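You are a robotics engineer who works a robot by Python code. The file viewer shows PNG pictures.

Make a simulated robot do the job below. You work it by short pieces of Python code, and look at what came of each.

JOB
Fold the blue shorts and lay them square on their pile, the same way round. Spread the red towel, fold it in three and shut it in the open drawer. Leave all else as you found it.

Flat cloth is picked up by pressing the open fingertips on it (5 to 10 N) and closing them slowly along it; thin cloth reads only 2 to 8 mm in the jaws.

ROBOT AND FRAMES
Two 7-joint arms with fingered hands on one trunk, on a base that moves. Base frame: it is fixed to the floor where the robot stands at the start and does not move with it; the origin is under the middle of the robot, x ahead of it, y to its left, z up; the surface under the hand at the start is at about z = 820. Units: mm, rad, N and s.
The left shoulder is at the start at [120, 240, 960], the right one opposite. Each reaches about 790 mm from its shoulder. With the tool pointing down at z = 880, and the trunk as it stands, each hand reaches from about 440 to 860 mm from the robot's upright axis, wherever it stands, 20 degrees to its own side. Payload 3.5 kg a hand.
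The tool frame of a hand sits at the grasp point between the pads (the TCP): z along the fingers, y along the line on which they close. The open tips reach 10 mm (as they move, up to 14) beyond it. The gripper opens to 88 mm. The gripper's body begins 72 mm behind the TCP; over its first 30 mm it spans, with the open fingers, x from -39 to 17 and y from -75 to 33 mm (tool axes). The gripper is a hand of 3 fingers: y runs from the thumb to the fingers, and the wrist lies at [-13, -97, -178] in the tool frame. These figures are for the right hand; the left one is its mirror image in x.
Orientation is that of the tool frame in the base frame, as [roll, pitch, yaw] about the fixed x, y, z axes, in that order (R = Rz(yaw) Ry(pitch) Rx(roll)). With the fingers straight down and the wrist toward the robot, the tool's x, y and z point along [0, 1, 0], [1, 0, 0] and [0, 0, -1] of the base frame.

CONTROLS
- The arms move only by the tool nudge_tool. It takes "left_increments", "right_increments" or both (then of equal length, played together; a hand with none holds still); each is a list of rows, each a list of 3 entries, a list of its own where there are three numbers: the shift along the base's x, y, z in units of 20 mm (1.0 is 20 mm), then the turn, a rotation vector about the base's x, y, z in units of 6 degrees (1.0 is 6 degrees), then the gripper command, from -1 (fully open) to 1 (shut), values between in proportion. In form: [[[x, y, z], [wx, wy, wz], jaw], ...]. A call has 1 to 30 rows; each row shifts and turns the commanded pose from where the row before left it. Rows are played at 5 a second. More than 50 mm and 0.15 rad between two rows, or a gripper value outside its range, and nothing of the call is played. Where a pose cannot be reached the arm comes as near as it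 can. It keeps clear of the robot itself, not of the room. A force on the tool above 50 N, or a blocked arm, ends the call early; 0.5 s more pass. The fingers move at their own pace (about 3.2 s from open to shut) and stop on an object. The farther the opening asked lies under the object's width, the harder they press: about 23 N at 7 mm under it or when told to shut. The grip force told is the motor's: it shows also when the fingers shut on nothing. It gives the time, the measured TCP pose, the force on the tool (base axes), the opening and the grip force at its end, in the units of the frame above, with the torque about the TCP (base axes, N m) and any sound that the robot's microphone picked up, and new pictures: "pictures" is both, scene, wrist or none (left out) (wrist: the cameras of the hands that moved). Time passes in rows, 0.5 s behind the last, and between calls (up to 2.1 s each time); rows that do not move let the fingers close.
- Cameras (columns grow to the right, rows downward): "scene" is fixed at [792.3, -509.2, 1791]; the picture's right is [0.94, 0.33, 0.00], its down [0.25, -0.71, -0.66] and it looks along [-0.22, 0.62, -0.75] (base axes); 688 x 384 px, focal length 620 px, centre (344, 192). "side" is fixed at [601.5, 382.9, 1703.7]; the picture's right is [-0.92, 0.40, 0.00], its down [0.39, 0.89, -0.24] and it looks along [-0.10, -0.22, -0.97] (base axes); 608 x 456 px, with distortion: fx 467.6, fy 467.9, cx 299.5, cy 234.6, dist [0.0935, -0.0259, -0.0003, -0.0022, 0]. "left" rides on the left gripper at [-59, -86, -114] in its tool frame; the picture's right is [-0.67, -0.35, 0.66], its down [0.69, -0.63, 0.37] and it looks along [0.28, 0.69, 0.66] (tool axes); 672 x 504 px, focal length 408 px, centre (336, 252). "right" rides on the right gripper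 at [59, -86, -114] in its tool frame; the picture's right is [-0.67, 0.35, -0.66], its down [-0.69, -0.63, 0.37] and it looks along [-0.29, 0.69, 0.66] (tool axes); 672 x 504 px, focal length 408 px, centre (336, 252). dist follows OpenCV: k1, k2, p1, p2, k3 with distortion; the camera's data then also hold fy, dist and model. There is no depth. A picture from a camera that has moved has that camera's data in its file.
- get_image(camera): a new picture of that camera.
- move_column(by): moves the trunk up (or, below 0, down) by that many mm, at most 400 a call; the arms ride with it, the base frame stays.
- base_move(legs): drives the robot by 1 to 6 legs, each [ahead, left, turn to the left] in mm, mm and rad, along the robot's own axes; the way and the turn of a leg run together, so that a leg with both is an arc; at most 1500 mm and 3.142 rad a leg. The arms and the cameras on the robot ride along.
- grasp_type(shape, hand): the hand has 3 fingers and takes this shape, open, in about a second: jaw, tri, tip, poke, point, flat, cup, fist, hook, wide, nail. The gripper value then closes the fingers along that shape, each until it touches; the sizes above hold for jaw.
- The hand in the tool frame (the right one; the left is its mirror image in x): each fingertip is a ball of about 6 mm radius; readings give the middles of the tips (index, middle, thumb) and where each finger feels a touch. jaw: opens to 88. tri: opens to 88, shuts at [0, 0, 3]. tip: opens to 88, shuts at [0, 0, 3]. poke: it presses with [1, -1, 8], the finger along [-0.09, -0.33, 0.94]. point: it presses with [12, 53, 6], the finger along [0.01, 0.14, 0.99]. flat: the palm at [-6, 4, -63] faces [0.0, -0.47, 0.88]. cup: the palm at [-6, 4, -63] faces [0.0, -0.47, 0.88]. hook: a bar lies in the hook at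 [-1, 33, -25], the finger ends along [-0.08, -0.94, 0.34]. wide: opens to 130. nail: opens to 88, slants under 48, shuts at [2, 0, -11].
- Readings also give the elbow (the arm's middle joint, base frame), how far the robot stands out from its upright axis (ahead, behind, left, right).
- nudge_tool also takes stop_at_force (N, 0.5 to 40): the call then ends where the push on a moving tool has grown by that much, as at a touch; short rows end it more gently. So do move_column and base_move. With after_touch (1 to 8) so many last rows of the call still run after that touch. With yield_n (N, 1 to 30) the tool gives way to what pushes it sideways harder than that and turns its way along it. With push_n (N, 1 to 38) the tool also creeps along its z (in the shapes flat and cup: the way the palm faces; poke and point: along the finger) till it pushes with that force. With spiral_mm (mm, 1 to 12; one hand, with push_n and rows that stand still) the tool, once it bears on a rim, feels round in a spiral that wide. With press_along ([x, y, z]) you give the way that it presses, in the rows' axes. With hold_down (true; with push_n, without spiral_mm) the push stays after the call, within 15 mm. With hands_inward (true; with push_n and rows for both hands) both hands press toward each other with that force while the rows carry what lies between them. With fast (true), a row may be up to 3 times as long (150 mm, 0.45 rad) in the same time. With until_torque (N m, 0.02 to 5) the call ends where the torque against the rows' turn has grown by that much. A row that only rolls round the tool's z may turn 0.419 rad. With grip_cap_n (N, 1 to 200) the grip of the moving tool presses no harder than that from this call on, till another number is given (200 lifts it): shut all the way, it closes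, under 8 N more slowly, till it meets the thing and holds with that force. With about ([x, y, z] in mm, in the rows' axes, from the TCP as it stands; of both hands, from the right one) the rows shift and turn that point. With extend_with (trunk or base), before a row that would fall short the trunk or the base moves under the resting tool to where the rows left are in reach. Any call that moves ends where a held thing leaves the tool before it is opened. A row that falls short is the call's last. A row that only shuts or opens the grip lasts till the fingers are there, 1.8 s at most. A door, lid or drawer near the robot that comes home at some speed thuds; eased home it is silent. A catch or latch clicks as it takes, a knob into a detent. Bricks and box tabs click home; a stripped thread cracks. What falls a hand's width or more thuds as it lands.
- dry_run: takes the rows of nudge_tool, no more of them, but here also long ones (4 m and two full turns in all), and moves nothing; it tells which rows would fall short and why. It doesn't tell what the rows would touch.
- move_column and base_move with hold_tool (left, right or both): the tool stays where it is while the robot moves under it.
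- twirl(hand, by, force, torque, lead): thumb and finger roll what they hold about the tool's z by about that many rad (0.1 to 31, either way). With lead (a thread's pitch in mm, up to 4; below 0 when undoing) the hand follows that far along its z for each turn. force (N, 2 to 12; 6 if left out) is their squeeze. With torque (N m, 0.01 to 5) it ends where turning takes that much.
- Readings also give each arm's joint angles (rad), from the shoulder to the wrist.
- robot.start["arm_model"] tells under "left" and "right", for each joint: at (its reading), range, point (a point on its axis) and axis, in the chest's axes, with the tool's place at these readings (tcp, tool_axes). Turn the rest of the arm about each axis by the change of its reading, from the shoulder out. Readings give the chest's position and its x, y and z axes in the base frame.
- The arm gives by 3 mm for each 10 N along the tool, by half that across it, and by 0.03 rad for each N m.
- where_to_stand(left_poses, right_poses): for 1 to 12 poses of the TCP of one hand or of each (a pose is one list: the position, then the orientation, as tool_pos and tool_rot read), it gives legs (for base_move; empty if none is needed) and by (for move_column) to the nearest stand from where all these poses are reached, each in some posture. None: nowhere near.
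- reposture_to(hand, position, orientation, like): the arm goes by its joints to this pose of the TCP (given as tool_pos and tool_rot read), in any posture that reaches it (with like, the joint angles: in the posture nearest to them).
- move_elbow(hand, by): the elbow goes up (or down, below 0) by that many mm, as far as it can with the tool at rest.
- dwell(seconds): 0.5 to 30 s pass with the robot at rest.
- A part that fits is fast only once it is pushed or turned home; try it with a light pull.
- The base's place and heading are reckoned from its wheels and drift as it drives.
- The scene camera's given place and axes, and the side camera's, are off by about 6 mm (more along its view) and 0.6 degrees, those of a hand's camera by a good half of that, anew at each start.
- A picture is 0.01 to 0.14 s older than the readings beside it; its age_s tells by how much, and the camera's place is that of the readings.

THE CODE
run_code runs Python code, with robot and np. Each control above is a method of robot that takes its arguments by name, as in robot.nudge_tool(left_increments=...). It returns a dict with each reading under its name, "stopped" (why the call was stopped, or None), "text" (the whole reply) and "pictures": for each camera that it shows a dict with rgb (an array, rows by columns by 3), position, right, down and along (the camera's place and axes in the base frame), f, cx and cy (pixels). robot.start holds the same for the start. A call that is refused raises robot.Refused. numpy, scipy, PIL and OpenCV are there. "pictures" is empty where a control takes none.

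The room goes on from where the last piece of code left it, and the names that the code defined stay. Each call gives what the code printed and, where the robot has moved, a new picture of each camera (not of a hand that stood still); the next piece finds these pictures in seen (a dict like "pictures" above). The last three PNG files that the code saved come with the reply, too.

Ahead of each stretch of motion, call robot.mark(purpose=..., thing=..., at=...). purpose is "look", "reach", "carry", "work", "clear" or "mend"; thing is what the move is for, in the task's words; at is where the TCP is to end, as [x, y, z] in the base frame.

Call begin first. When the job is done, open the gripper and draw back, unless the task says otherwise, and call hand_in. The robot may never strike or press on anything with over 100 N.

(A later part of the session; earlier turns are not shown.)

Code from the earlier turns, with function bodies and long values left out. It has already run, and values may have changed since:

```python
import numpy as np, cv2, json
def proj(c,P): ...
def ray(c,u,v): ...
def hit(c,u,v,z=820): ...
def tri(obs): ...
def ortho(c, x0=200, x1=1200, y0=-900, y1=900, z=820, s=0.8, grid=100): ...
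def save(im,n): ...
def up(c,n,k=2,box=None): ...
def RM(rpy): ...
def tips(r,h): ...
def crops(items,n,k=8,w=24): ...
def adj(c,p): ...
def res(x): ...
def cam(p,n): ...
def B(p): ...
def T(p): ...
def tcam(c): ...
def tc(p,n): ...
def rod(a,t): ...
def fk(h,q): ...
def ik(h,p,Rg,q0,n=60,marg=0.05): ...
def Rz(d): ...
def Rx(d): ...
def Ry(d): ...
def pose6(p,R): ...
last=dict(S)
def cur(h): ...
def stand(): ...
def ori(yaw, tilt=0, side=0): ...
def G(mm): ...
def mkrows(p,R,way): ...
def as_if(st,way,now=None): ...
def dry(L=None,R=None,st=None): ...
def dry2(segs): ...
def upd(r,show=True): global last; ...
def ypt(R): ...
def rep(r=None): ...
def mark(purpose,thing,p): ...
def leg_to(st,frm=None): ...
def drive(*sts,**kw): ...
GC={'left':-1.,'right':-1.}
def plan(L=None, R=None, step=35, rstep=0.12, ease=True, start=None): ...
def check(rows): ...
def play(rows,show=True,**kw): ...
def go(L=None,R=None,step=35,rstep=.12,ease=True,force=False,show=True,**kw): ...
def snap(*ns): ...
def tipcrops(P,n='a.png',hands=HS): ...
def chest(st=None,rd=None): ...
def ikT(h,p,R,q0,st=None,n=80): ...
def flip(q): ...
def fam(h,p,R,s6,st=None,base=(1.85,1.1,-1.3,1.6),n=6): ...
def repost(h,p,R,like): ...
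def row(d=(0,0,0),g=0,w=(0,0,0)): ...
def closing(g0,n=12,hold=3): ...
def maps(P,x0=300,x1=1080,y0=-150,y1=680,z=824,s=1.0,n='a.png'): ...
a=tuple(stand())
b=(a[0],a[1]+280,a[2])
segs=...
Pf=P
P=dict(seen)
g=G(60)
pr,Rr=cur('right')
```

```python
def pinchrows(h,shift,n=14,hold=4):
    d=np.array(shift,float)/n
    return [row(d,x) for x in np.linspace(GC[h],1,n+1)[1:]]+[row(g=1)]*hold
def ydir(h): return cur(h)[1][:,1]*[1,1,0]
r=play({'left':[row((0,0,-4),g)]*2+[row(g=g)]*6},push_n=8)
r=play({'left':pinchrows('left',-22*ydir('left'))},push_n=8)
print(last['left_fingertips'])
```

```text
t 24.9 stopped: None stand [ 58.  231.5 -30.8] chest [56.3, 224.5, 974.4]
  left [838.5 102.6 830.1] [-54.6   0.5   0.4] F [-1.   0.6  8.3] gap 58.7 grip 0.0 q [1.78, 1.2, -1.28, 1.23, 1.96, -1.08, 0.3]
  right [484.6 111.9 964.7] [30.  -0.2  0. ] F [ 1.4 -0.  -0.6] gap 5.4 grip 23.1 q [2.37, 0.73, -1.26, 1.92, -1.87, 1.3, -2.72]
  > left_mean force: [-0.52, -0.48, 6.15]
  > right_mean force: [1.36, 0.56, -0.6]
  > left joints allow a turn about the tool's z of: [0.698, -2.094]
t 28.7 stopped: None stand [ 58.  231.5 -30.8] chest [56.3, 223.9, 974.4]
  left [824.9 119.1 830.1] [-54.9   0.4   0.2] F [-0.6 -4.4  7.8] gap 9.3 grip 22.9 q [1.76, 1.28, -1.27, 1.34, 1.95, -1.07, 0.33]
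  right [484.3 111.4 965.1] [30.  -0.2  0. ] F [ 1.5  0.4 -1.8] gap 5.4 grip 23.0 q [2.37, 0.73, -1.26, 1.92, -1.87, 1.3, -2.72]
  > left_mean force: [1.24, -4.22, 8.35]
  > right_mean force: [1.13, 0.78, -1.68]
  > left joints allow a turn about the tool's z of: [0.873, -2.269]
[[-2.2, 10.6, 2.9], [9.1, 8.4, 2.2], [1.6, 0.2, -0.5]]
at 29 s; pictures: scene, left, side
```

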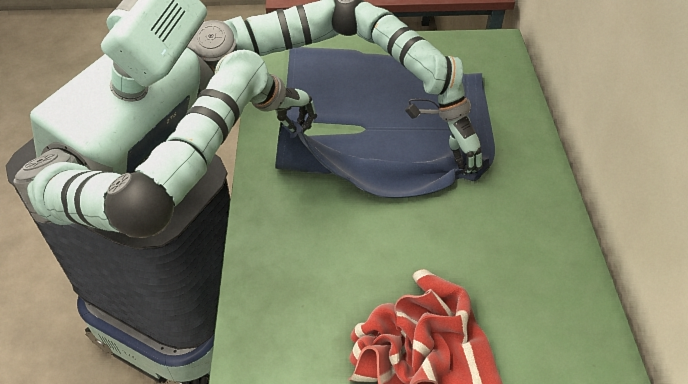

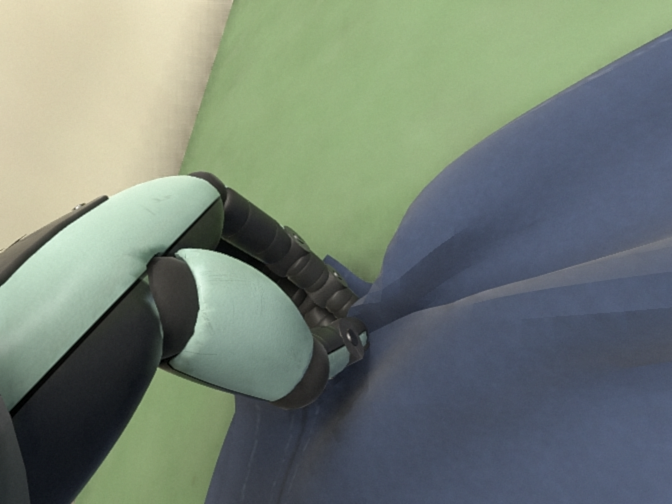

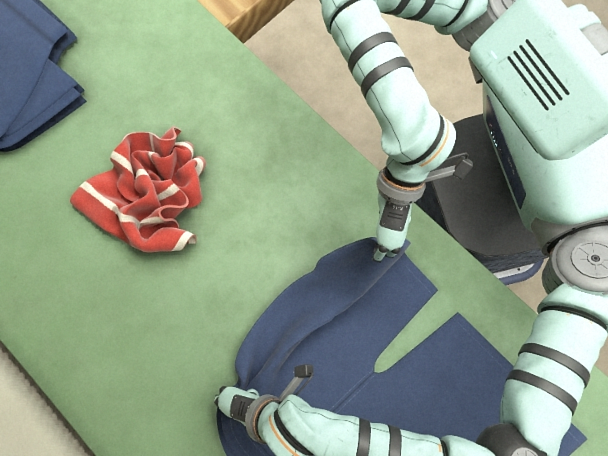

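```python
a=tuple(stand()); b=(a[0]-2,a[1]+300,a[2]-5)
Lw=[((826,121,846),ori(-55),1),((831,130,870),ori(-55),1),((836,142,887),ori(-55),1)]
Rw=[((487,118,967),ori(30),1),((493,135,972),ori(30),1),((498,155,972),ori(30),1)]
segs=[(a,Lw,Rw),(b,[((842,388,870),ori(-62,15),1),((842,400,845),ori(-65,30),1)],[((500,490,910),ori(35),1),((503,540,842),ori(45),1)])]
print(dry2(segs))
print([ (w[0].round(),ypt(w[1])) for w in as_if(a,[Lw[-1],Rw[-1]],now=b)])
mark('work','blue shorts',(842,400,845))
r=go(Lw,Rw,step=12)
```

```text
every row is in reach
[(array([823., 375., 887.]), array([-60.,  -0.,   0.])), (array([488., 417., 972.]), array([25., -0.,  0.]))]
t 33.1 stopped: None stand [ 58.  231.5 -30.8] chest [57.7, 224.6, 974.2]
  left [837.4 143.8 880.9] [-54.9  -0.4  -0. ] F [-0.1 -3.1 -2.9] gap 3.9 grip 22.8 q [1.83, 1.32, -1.23, 1.26, 2.07, -1.23, 0.28]
  right [499.1 155.8 971.4] [30.  -0.3  0. ] F [ 1.6  0.  -2.1] gap 5.4 grip 23.1 q [2.42, 0.58, -1.26, 1.8, -1.88, 1.31, -2.69]
  > left joints allow a turn about the tool's z of: [0.873, -2.269]
  > right joints allow a turn about the tool's z of: [1.222, -0.175]
at 33 s; pictures: scene, right, left, side
```

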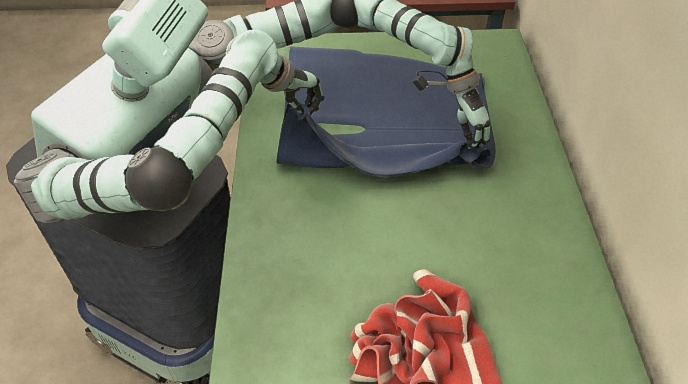

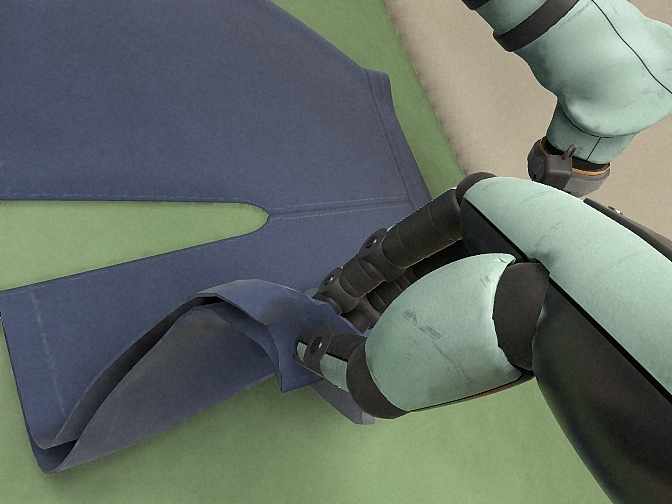

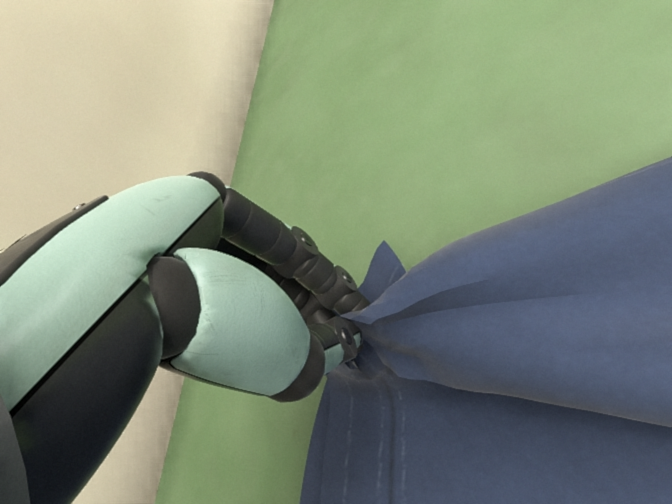

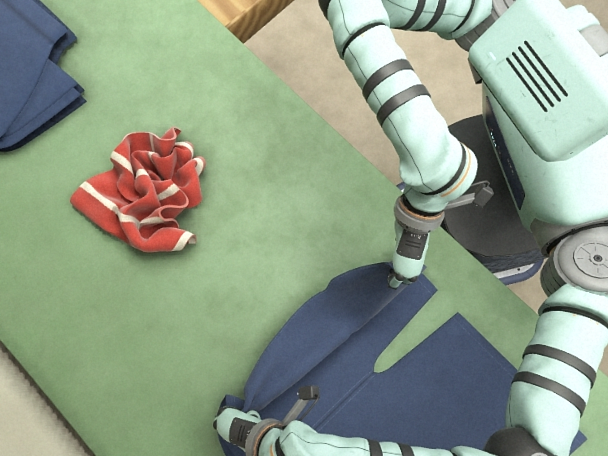

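```python
a=tuple(stand()); b=(a[0]+4,a[1]+300,a[2]-7)
print([ (w[0].round(),ypt(w[1])) for w in as_if(a,[(*cur('left'),1),(*cur('right'),1)],now=b)])
segs=[(b,[((842,388,870),ori(-62,15),1),((842,400,845),ori(-65,30),1)],[((500,490,910),ori(35),1),((503,540,842),ori(45),1)])]
print(dry2(segs))
r=drive(b)
```

```text
[(array([825., 349., 881.]), array([-61.9,  -0.4,   0. ])), (array([491., 403., 971.]), array([23. , -0.3,  0. ]))]
every row is in reach
t 35.7 stopped: None stand [ 71.  529.6 -38.2] chest [-42.7, 494.6, 974.1]
  left [829.8 339.9 880.8] [-62.4  -0.5   0. ] F [-0.9 -1.4 -2.9] gap 3.5 grip 22.8 q [1.83, 1.31, -1.23, 1.26, 2.07, -1.23, 0.28]
  right [496.  395.8 970.8] [22.5 -0.2  0.1] F [ 1.5  0.2 -1.8] gap 5.4 grip 23.3 q [2.42, 0.59, -1.26, 1.8, -1.88, 1.31, -2.69]
at 36 s; pictures: scene, right, left, side
```

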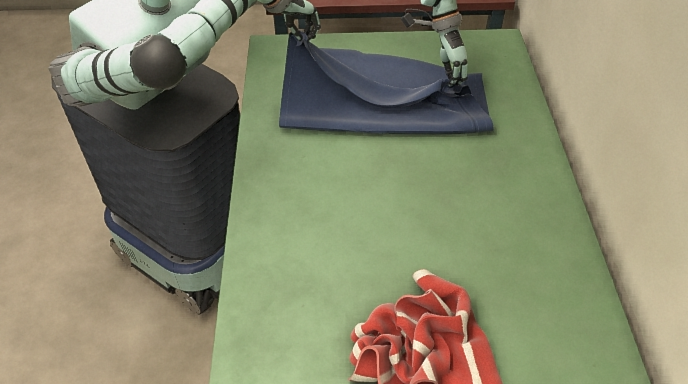

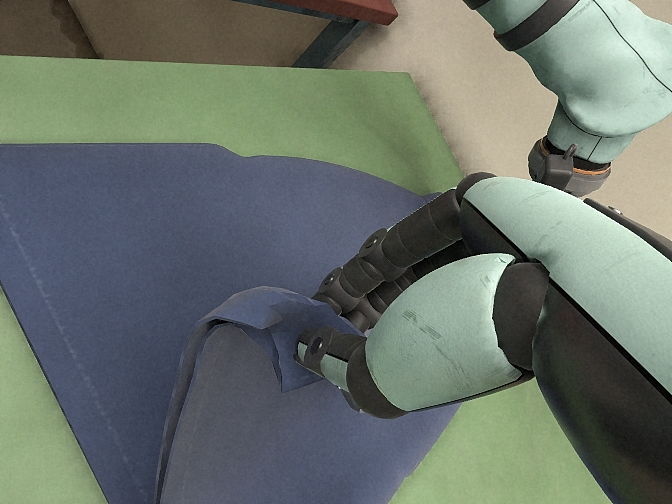

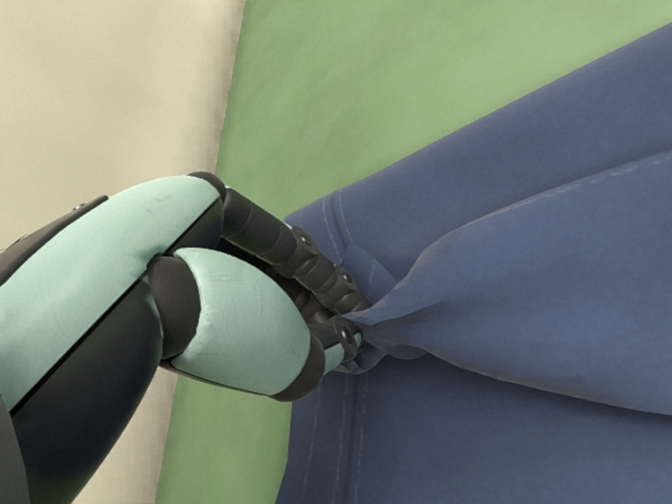

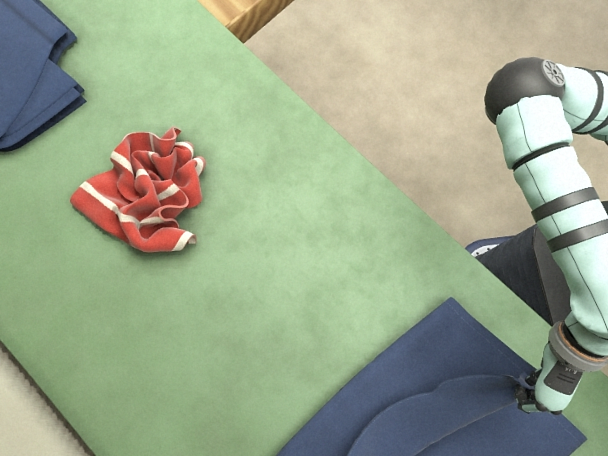

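```python
P=dict(seen); maps(P,y0=100,y1=680,s=1.3,x0=350,x1=1000); up(P['scene'],'b.png',5,(260,0,520,150))
for uv in [(0,283),(108,503),(0,144),(215,143),(240,156),(440,193)]: print(uv,hit(tc(P,'right'),*uv,824).round())
for uv in [(287,215),(672,25),(292,405),(278,500)]: print(uv,hit(tc(P,'left'),*uv,828).round())
print(hit(tc(P,'right'),409,73,820).round(),hit(tc(P,'scene'),518,29,820).round())
```

```text
(0, 283) [446. 490. 824.]
(108, 503) [441. 364. 824.]
(0, 144) [477. 569. 824.]
(215, 143) [620. 550. 824.]
(240, 156) [638. 534. 824.]
(440, 193) [946. 423. 824.]
(287, 215) [930. 221. 828.]
(672, 25) [701. 229. 828.]
(292, 405) [916. 356. 828.]
(278, 500) [923. 402. 828.]
[1071.  624.  820.] [1060.  632.  820.]
at 36 s; pictures: a.png, b.png
```

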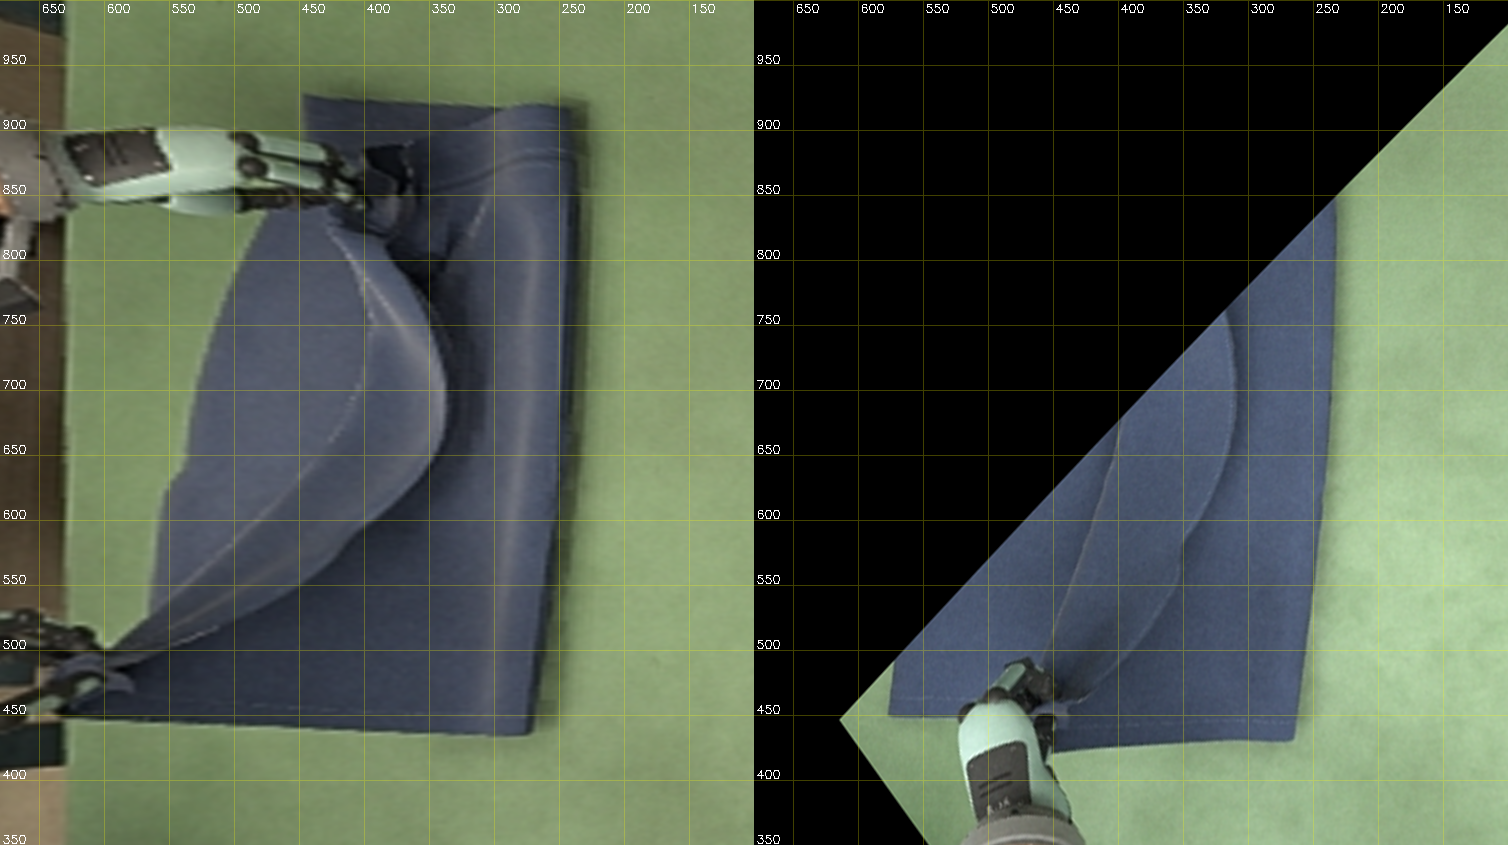

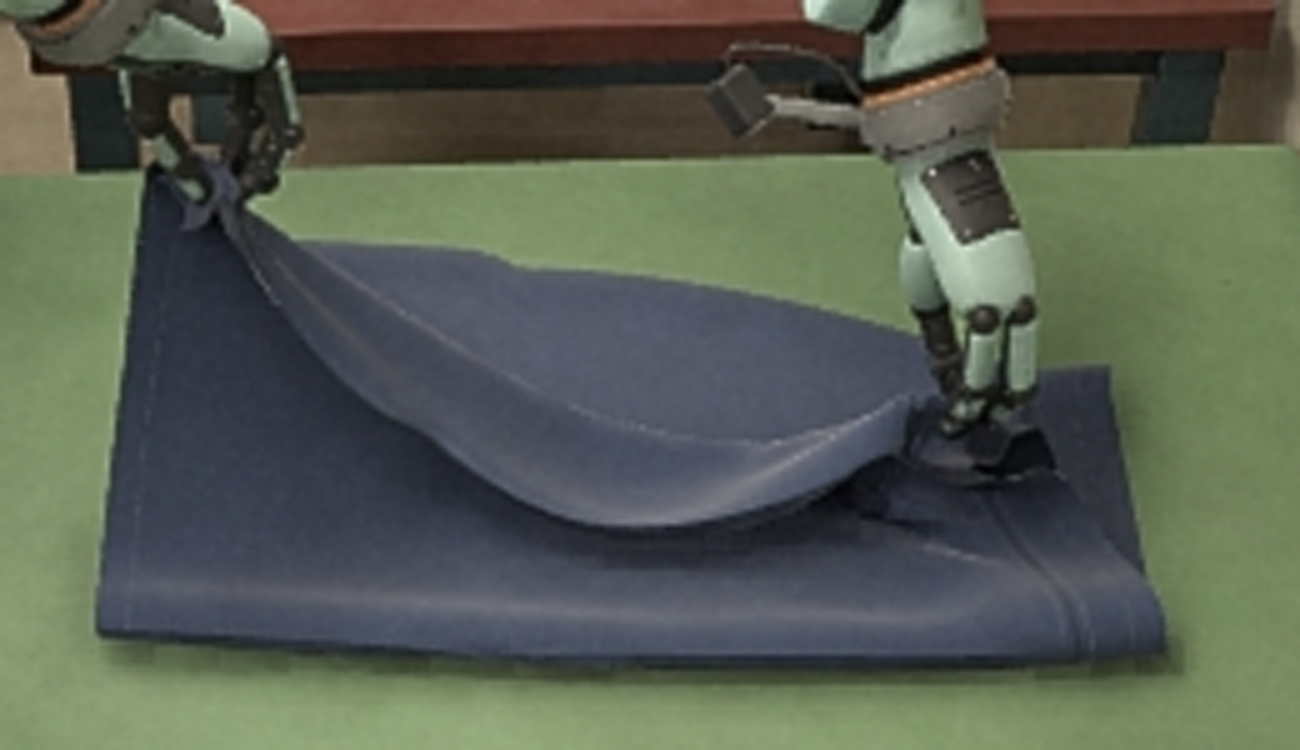

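```python
def lean(R,du=0,dv=0): # fingers swing toward +u by du, toward +v by dv (degrees)
    return Rx(dv)@Ry(-du)@R
for yl,tl,yr,tr in [(-75,45,40,-40),(-75,45,40,-30),(-70,45,30,-30),(-70,45,45,-20),(-70,45,50,-10)]:
    Lw=[((843,350,882),lean(ori(-66),0,-tl*.45),1),((853,365,866),lean(ori(yl),0,-tl),1)]
    Rw=[((494,440,945),lean(ori((22+yr)/2),0,tr*.45),1),((494,482,890),lean(ori(yr),0,tr),1)]
    Lw2=Lw+[((853,372,848),Lw[-1][1],1)];Rw2=Rw+[((497,505,848),Rw[-1][1],1)]
    print(yl,tl,yr,tr,check(plan(Lw2,Rw2))[1][:500])
```

```text
-75 45 40 -40 right hand would fall short: row 7, 8, 9, 10, 11 (row 7: the arm would meet the robot's body; short by 13.0 mm and 0.087 rad; no clear posture reaches the last pose from here; it does with the base 0.0 mm ahead and 100.0 to the left; it does with the tool turned by [0.506, 0.157, 0.035] rad about the base axes; with extend_with the robot looks for a place from which the rows are in reach)
-75 45 40 -30 right hand would fall short: row 8, 9, 10, 11 (row 8: the arm would meet the robot's body; short by 12.0 mm and 0.052 rad; no clear posture reaches the last pose from here; it does with the base 0.0 mm ahead and 100.0 to the left; it does with the tool turned by [0.506, 0.157, 0.017] rad about the base axes; with extend_with the robot looks for a place from which the rows are in reach)
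-70 45 30 -30 right hand would fall short: row 8, 9, 10, 11 (row 8: the arm would meet the robot's body; short by 18.0 mm and 0.07 rad; no clear posture reaches the last pose from here; it does with the base 0.0 mm ahead and 100.0 to the left; it does with the tool turned by [0.506, 0.07, 0.07] rad about the base axes; with extend_with the robot looks for a place from which the rows are in reach)
-70 45 45 -20 right hand would fall short: row 9, 10, 11 (row 9: the arm would meet the robot's body; short by 10.0 mm and 0.017 rad; the last pose is in reach with the trunk moved by 50.0 mm; with extend_with the robot looks for a place from which the rows are in reach)
-70 45 50 -10 right hand would fall short: row 11 (row 11: the arm would meet the robot's body; short by 10.0 mm and 0.0 rad; another posture of the arm reaches the last pose; with extend_with the robot looks for a place from which the rows are in reach)
at 36 s; pictures: scene, side
```

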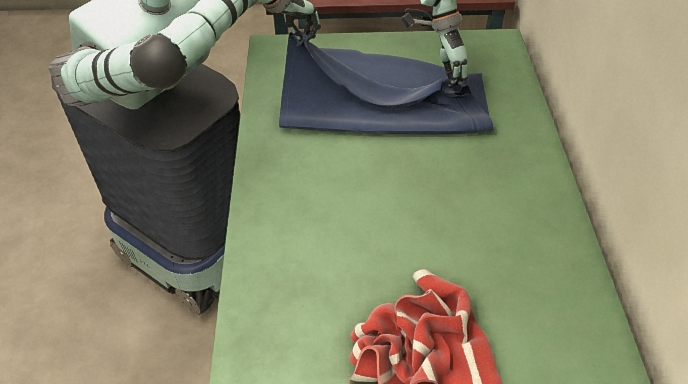

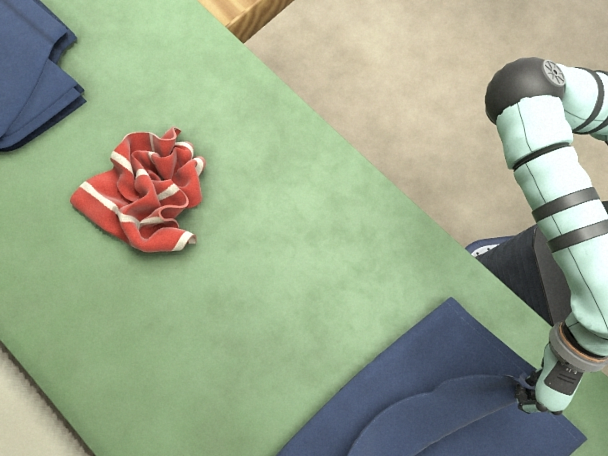

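```python
a=tuple(stand()); b=(a[0]-5,a[1]+90,a[2])
for yl,tl,yr,tr,du in [(-75,45,40,-40,0),(-75,45,40,-40,-10),(-75,45,45,-30,0),(-75,45,30,-30,-10)]:
    RL=lean(ori(yl),0,-tl);RR=lean(ori(yr),du,tr)
    segs=[(a,[((843,348,882),lean(ori(-66),0,-tl*.45),1),((853,358,876),RL,1)],[((494,398,965),lean(ori((22+yr)/2),du/2,tr*.45),1),((496,400,950),RR,1)]),
      (b,[((853,360,872),RL,1),((853,366,860),RL,1),((853,372,848),RL,1)],[((491,490,950),RR,1),((495,500,900),RR,1),((497,512,848),RR,1)])]
    print(yl,tl,yr,tr,du,dry2(segs))
```

```text
-75 45 40 -40 0 right hand would fall short: row 2, 3, 4, 5 (row 2: joint 7 at its end (1 is at the shoulder); short by 13.0 mm and 0.332 rad; the last pose is in reach with the trunk moved by 50.0 mm; with extend_with the robot looks for a place from which the rows are in re
-75 45 40 -40 -10 right hand would fall short: row 2, 3, 4, 5 (row 2: joint 7 at its end (1 is at the shoulder); short by 14.0 mm and 0.401 rad; the last pose is in reach with the trunk moved by 100.0 mm; with extend_with the robot looks for a place from which the rows are in r
-75 45 45 -30 0 right hand would fall short: row 2, 3, 4, 5 (row 2: joint 7 at its end (1 is at the shoulder); short by 15.0 mm and 0.314 rad; another posture of the arm reaches the last pose; with extend_with the robot looks for a place from which the rows are in reach)
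-75 45 30 -30 -10 right hand would fall short: row 2, 3, 4, 5 (row 2: joint 7 at its end (1 is at the shoulder); short by 5.0 mm and 0.122 rad; the last pose is in reach with the trunk moved by 50.0 mm; with extend_with the robot looks for a place from which the rows are in rea
at 36 s; pictures: scene, side
```

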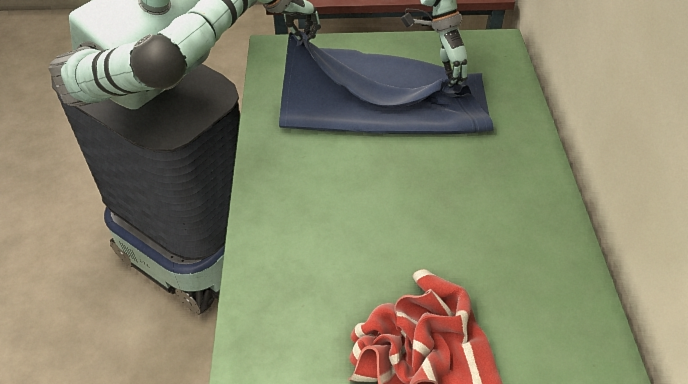

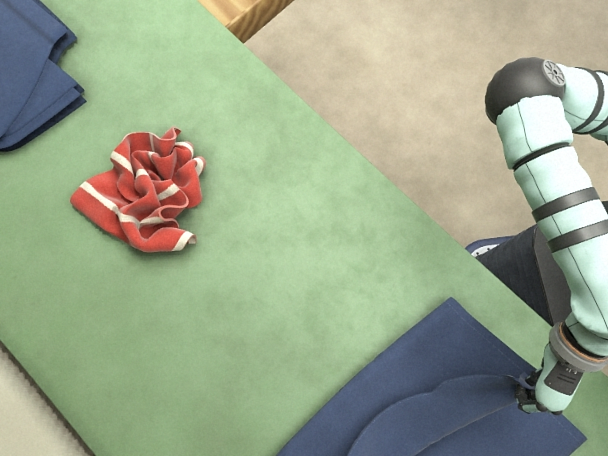

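```python
RL=lean(ori(-75),0,-45)
for b in [a,(a[0]-5,a[1]+90,a[2])]:
  for yr,tr,du in [(20,-30,0),(10,-35,0),(20,-20,0),(30,-20,0),(20,-30,-15),(30,-20,-15),(35,-10,-10),(40,0,0)]:
    RR=lean(ori(yr),du,tr)
    segs=[(b,[((853,360,872),RL,1),((853,366,860),RL,1),((853,372,848),RL,1)],[((494,470,940),lean(ori((yr+22)/2),du/2,tr/2),1),((495,495,900),RR,1),((497,508,848),RR,1)])]
    print(np.round(b),yr,tr,du,dry2(segs)[:130])
```

```text
[ 71. 530. -38.] 20 -30 0 right hand would fall short: row 2, 3 (row 2: the arm would meet the robot's body; short by 35.0 mm and 0.209 rad; no clear postur
[ 71. 530. -38.] 10 -35 0 right hand would fall short: row 2, 3 (row 2: the arm would meet the robot's body; short by 46.0 mm and 0.314 rad; no clear postur
[ 71. 530. -38.] 20 -20 0 right hand would fall short: row 2, 3 (row 2: the arm would meet the robot's body; short by 19.0 mm and 0.07 rad; the last pose is
[ 71. 530. -38.] 30 -20 0 right hand would fall short: row 2, 3 (row 2: the arm would meet the robot's body; short by 15.0 mm and 0.052 rad; the last pose i
[ 71. 530. -38.] 20 -30 -15 right hand would fall short: row 2, 3 (row 2: the arm would meet the robot's body; short by 43.0 mm and 0.262 rad; no clear postur
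[ 71. 530. -38.] 30 -20 -15 right hand would fall short: row 2, 3 (row 2: the arm would meet the robot's body; short by 31.0 mm and 0.14 rad; no clear posture
[ 71. 530. -38.] 35 -10 -10 right hand would fall short: row 2, 3 (row 2: the arm would meet the robot's body; short by 10.0 mm and 0.035 rad; the last pose i
[ 71. 530. -38.] 40 0 0 every row is in reach
[ 66. 620. -38.] 20 -30 0 right hand would fall short: row 3 (row 3: the arm would meet the robot's body; short by 9.0 mm and 0.0 rad; another posture of th
[ 66. 620. -38.] 10 -35 0 right hand would fall short: row 2, 3 (row 2: the arm would meet the robot's body; short by 8.0 mm and 0.052 rad; the last pose is
[ 66. 620. -38.] 20 -20 0 every row is in reach
[ 66. 620. -38.] 30 -20 0 every row is in reach
[ 66. 620. -38.] 20 -30 -15 right hand would fall short: row 3 (row 3: the arm would meet the robot's body; short by 54.0 mm and 0.017 rad; the last pose is i
[ 66. 620. -38.] 30 -20 -15 every row is in reach
[ 66. 620. -38.] 35 -10 -10 every row is in reach
[ 66. 620. -38.] 40 0 0 every row is in reach
at 36 s; pictures: scene, side
```

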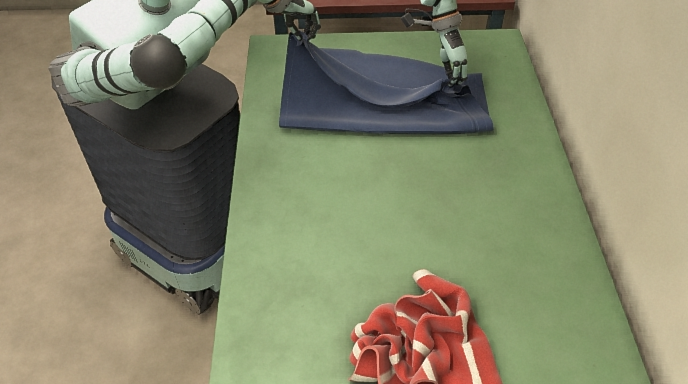

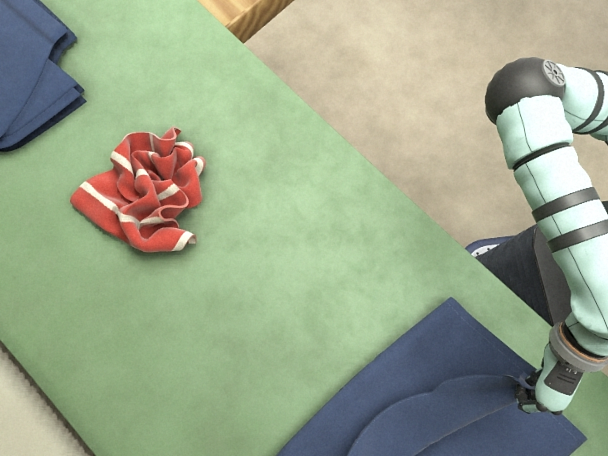

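```python
Lw=[((843,348,882),lean(ori(-67),0,-20),1),((852,358,876),RL,1)]
Rw=[((494,440,952),ori(30),1),((494,482,915),ori(38),1)]
r=go(Lw,Rw,step=14,rstep=.08)
```

```text
t 39.0 stopped: stopped in row 13 (left hand): the arm was blocked (forearm on something outside); the commanded pose is now the measured one stand [ 70.9 529.3 -38.2] chest [-43.3, 494.9, 973.8]
  left [851.8 359.6 879.9] [-69.4  41.4 -13.7] F [-1.6 -0.5 -2.6] gap 3.3 grip 22.9 q [1.07, 1.26, -0.4, 1.22, 2.61, -0.86, -0.7]
  right [493.3 481.  918.4] [37.5 -0.3  0. ] F [ 2.9  0.4 -1.8] gap 5.4 grip 22.6 q [2.37, 0.36, -1.28, 1.73, -1.9, 1.18, -2.76]
  > left joints allow a turn about the tool's z of: [0.698, -0.524]
  > right joints allow a turn about the tool's z of: [0.873, -0.175]
  > the left forearm leant on something, up to 27 N
  > stops so far: 1
  > stopped in row 13 (left hand): the arm was blocked (forearm on something outside); the commanded pose is now the measured one
at 39 s; pictures: scene, right, left, side
```

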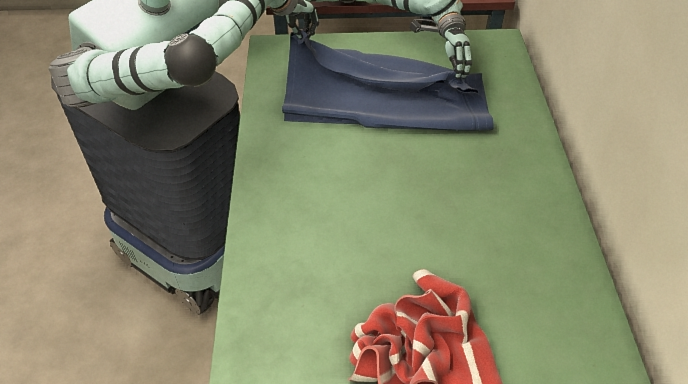

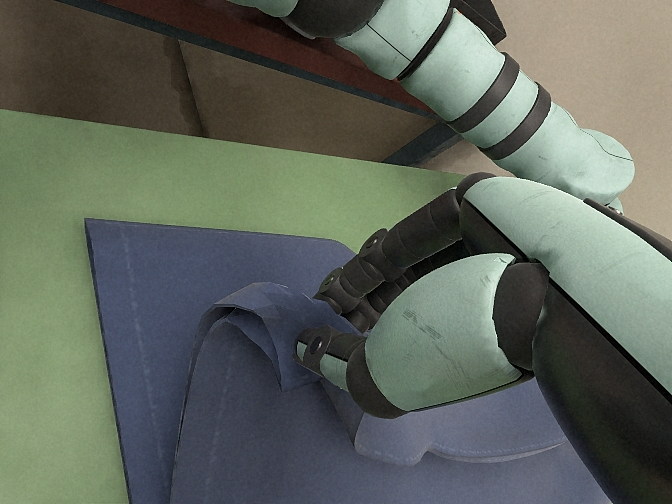

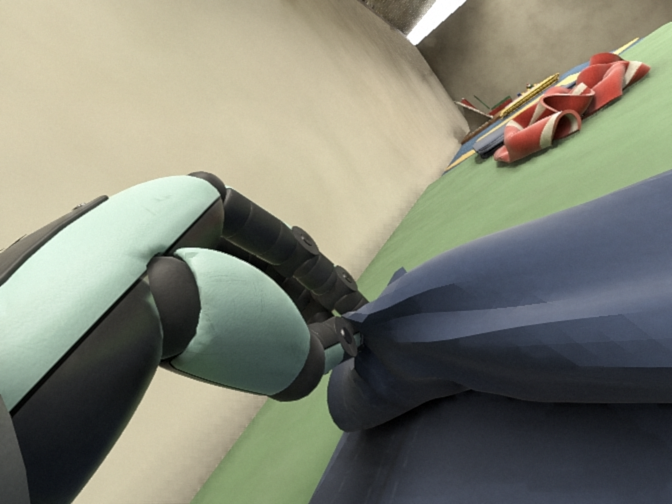

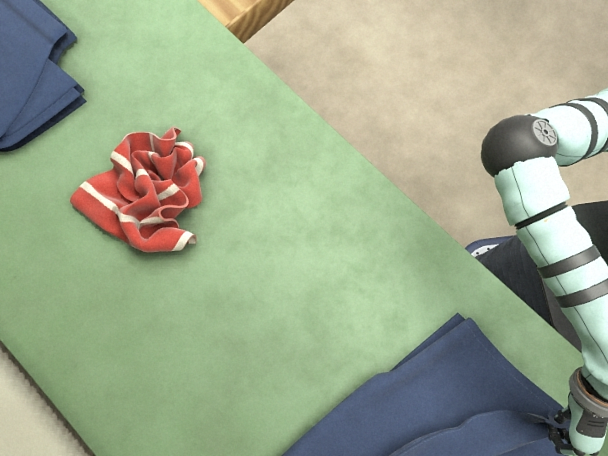

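```python
def links(h,q=None,st=None):
    cp,ca=chest(st); return cp+fk(h,last[h+'_joint angles'] if q is None else q)[2]@ca.T
print(links('left').round(),T(last['left_elbow']))
P=dict(seen); up(P['scene'],'b.png',5,(260,0,520,150)); maps(P,y0=100,y1=680,s=1.3,x0=350,x1=1000)
```

```text
[[273. 591. 958.]
 [328. 630. 961.]
 [409. 666. 942.]
 [610. 726. 906.]
 [696. 683. 913.]
 [836. 553. 944.]
 [845. 499. 934.]] [609.73175851 726.39946494 906.        ]
at 39 s; pictures: b.png, a.png
```

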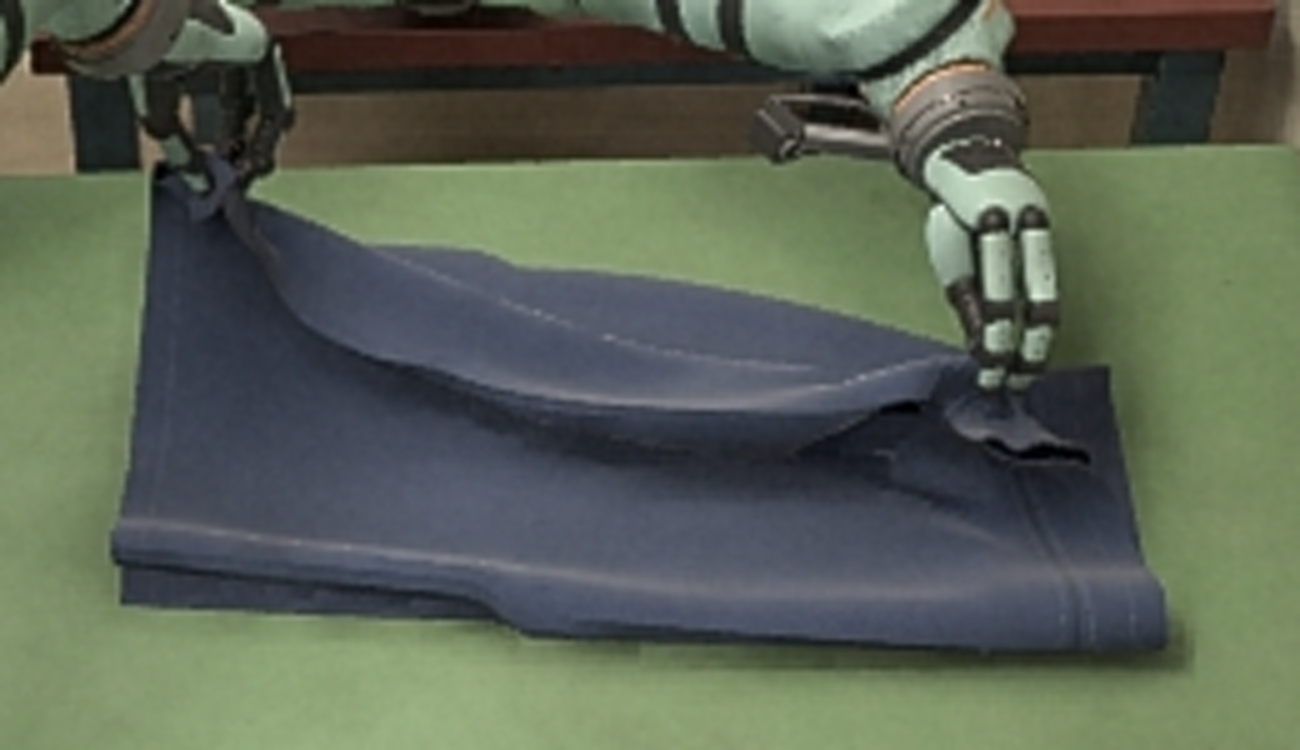

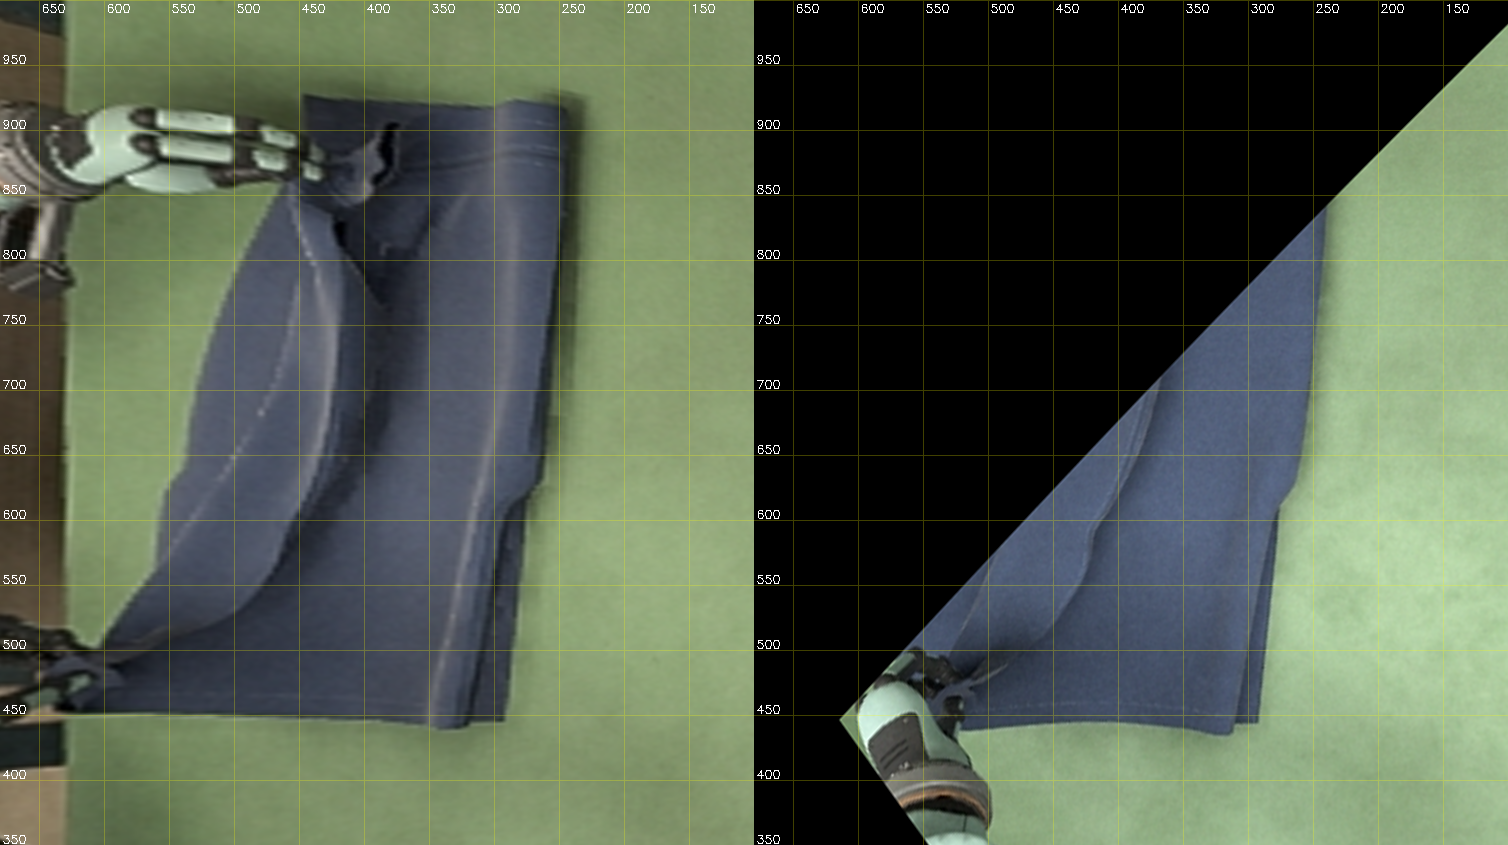

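```python
mark('mend','blue shorts',cur('left')[0])
r=upd(robot.move_elbow(hand='left',by=110)); print(links('left').round())
P=snap('scene','side','right')
up(P['side'],'a.png',7,(360,290,608,456)); up(P['scene'],'b.png',10,(270,70,400,145)); up(P['right'],'c.png',2)
```

```text
t 40.1 stopped: None stand [ 70.9 529.4 -38.2] chest [-42.1, 495.6, 972.8]
  left [852.8 359.7 879.9] [-69.2  41.4 -13.9] F [-1.8 -3.  -1. ] gap 3.3 grip 23.6 q [1.16, 1.36, -0.63, 1.23, 2.85, -0.78, -0.86]
  right [493.7 481.3 917.9] [37.5 -0.3  0. ] F [ 2.2  0.4 -1.7] gap 5.4 grip 23.2 q [2.37, 0.36, -1.28, 1.74, -1.9, 1.18, -2.76]
  > left hand out of reach, approached as far as the arm can: row 1
  > the left forearm leant on something, up to 6 N
  > stops so far: 1
[[274. 591. 957.]
 [330. 629. 961.]
 [411. 668. 952.]
 [613. 733. 933.]
 [698. 689. 934.]
 [837. 553. 944.]
 [846. 500. 934.]]
at 40 s; pictures: scene, side, a.png, b.png, c.png
```

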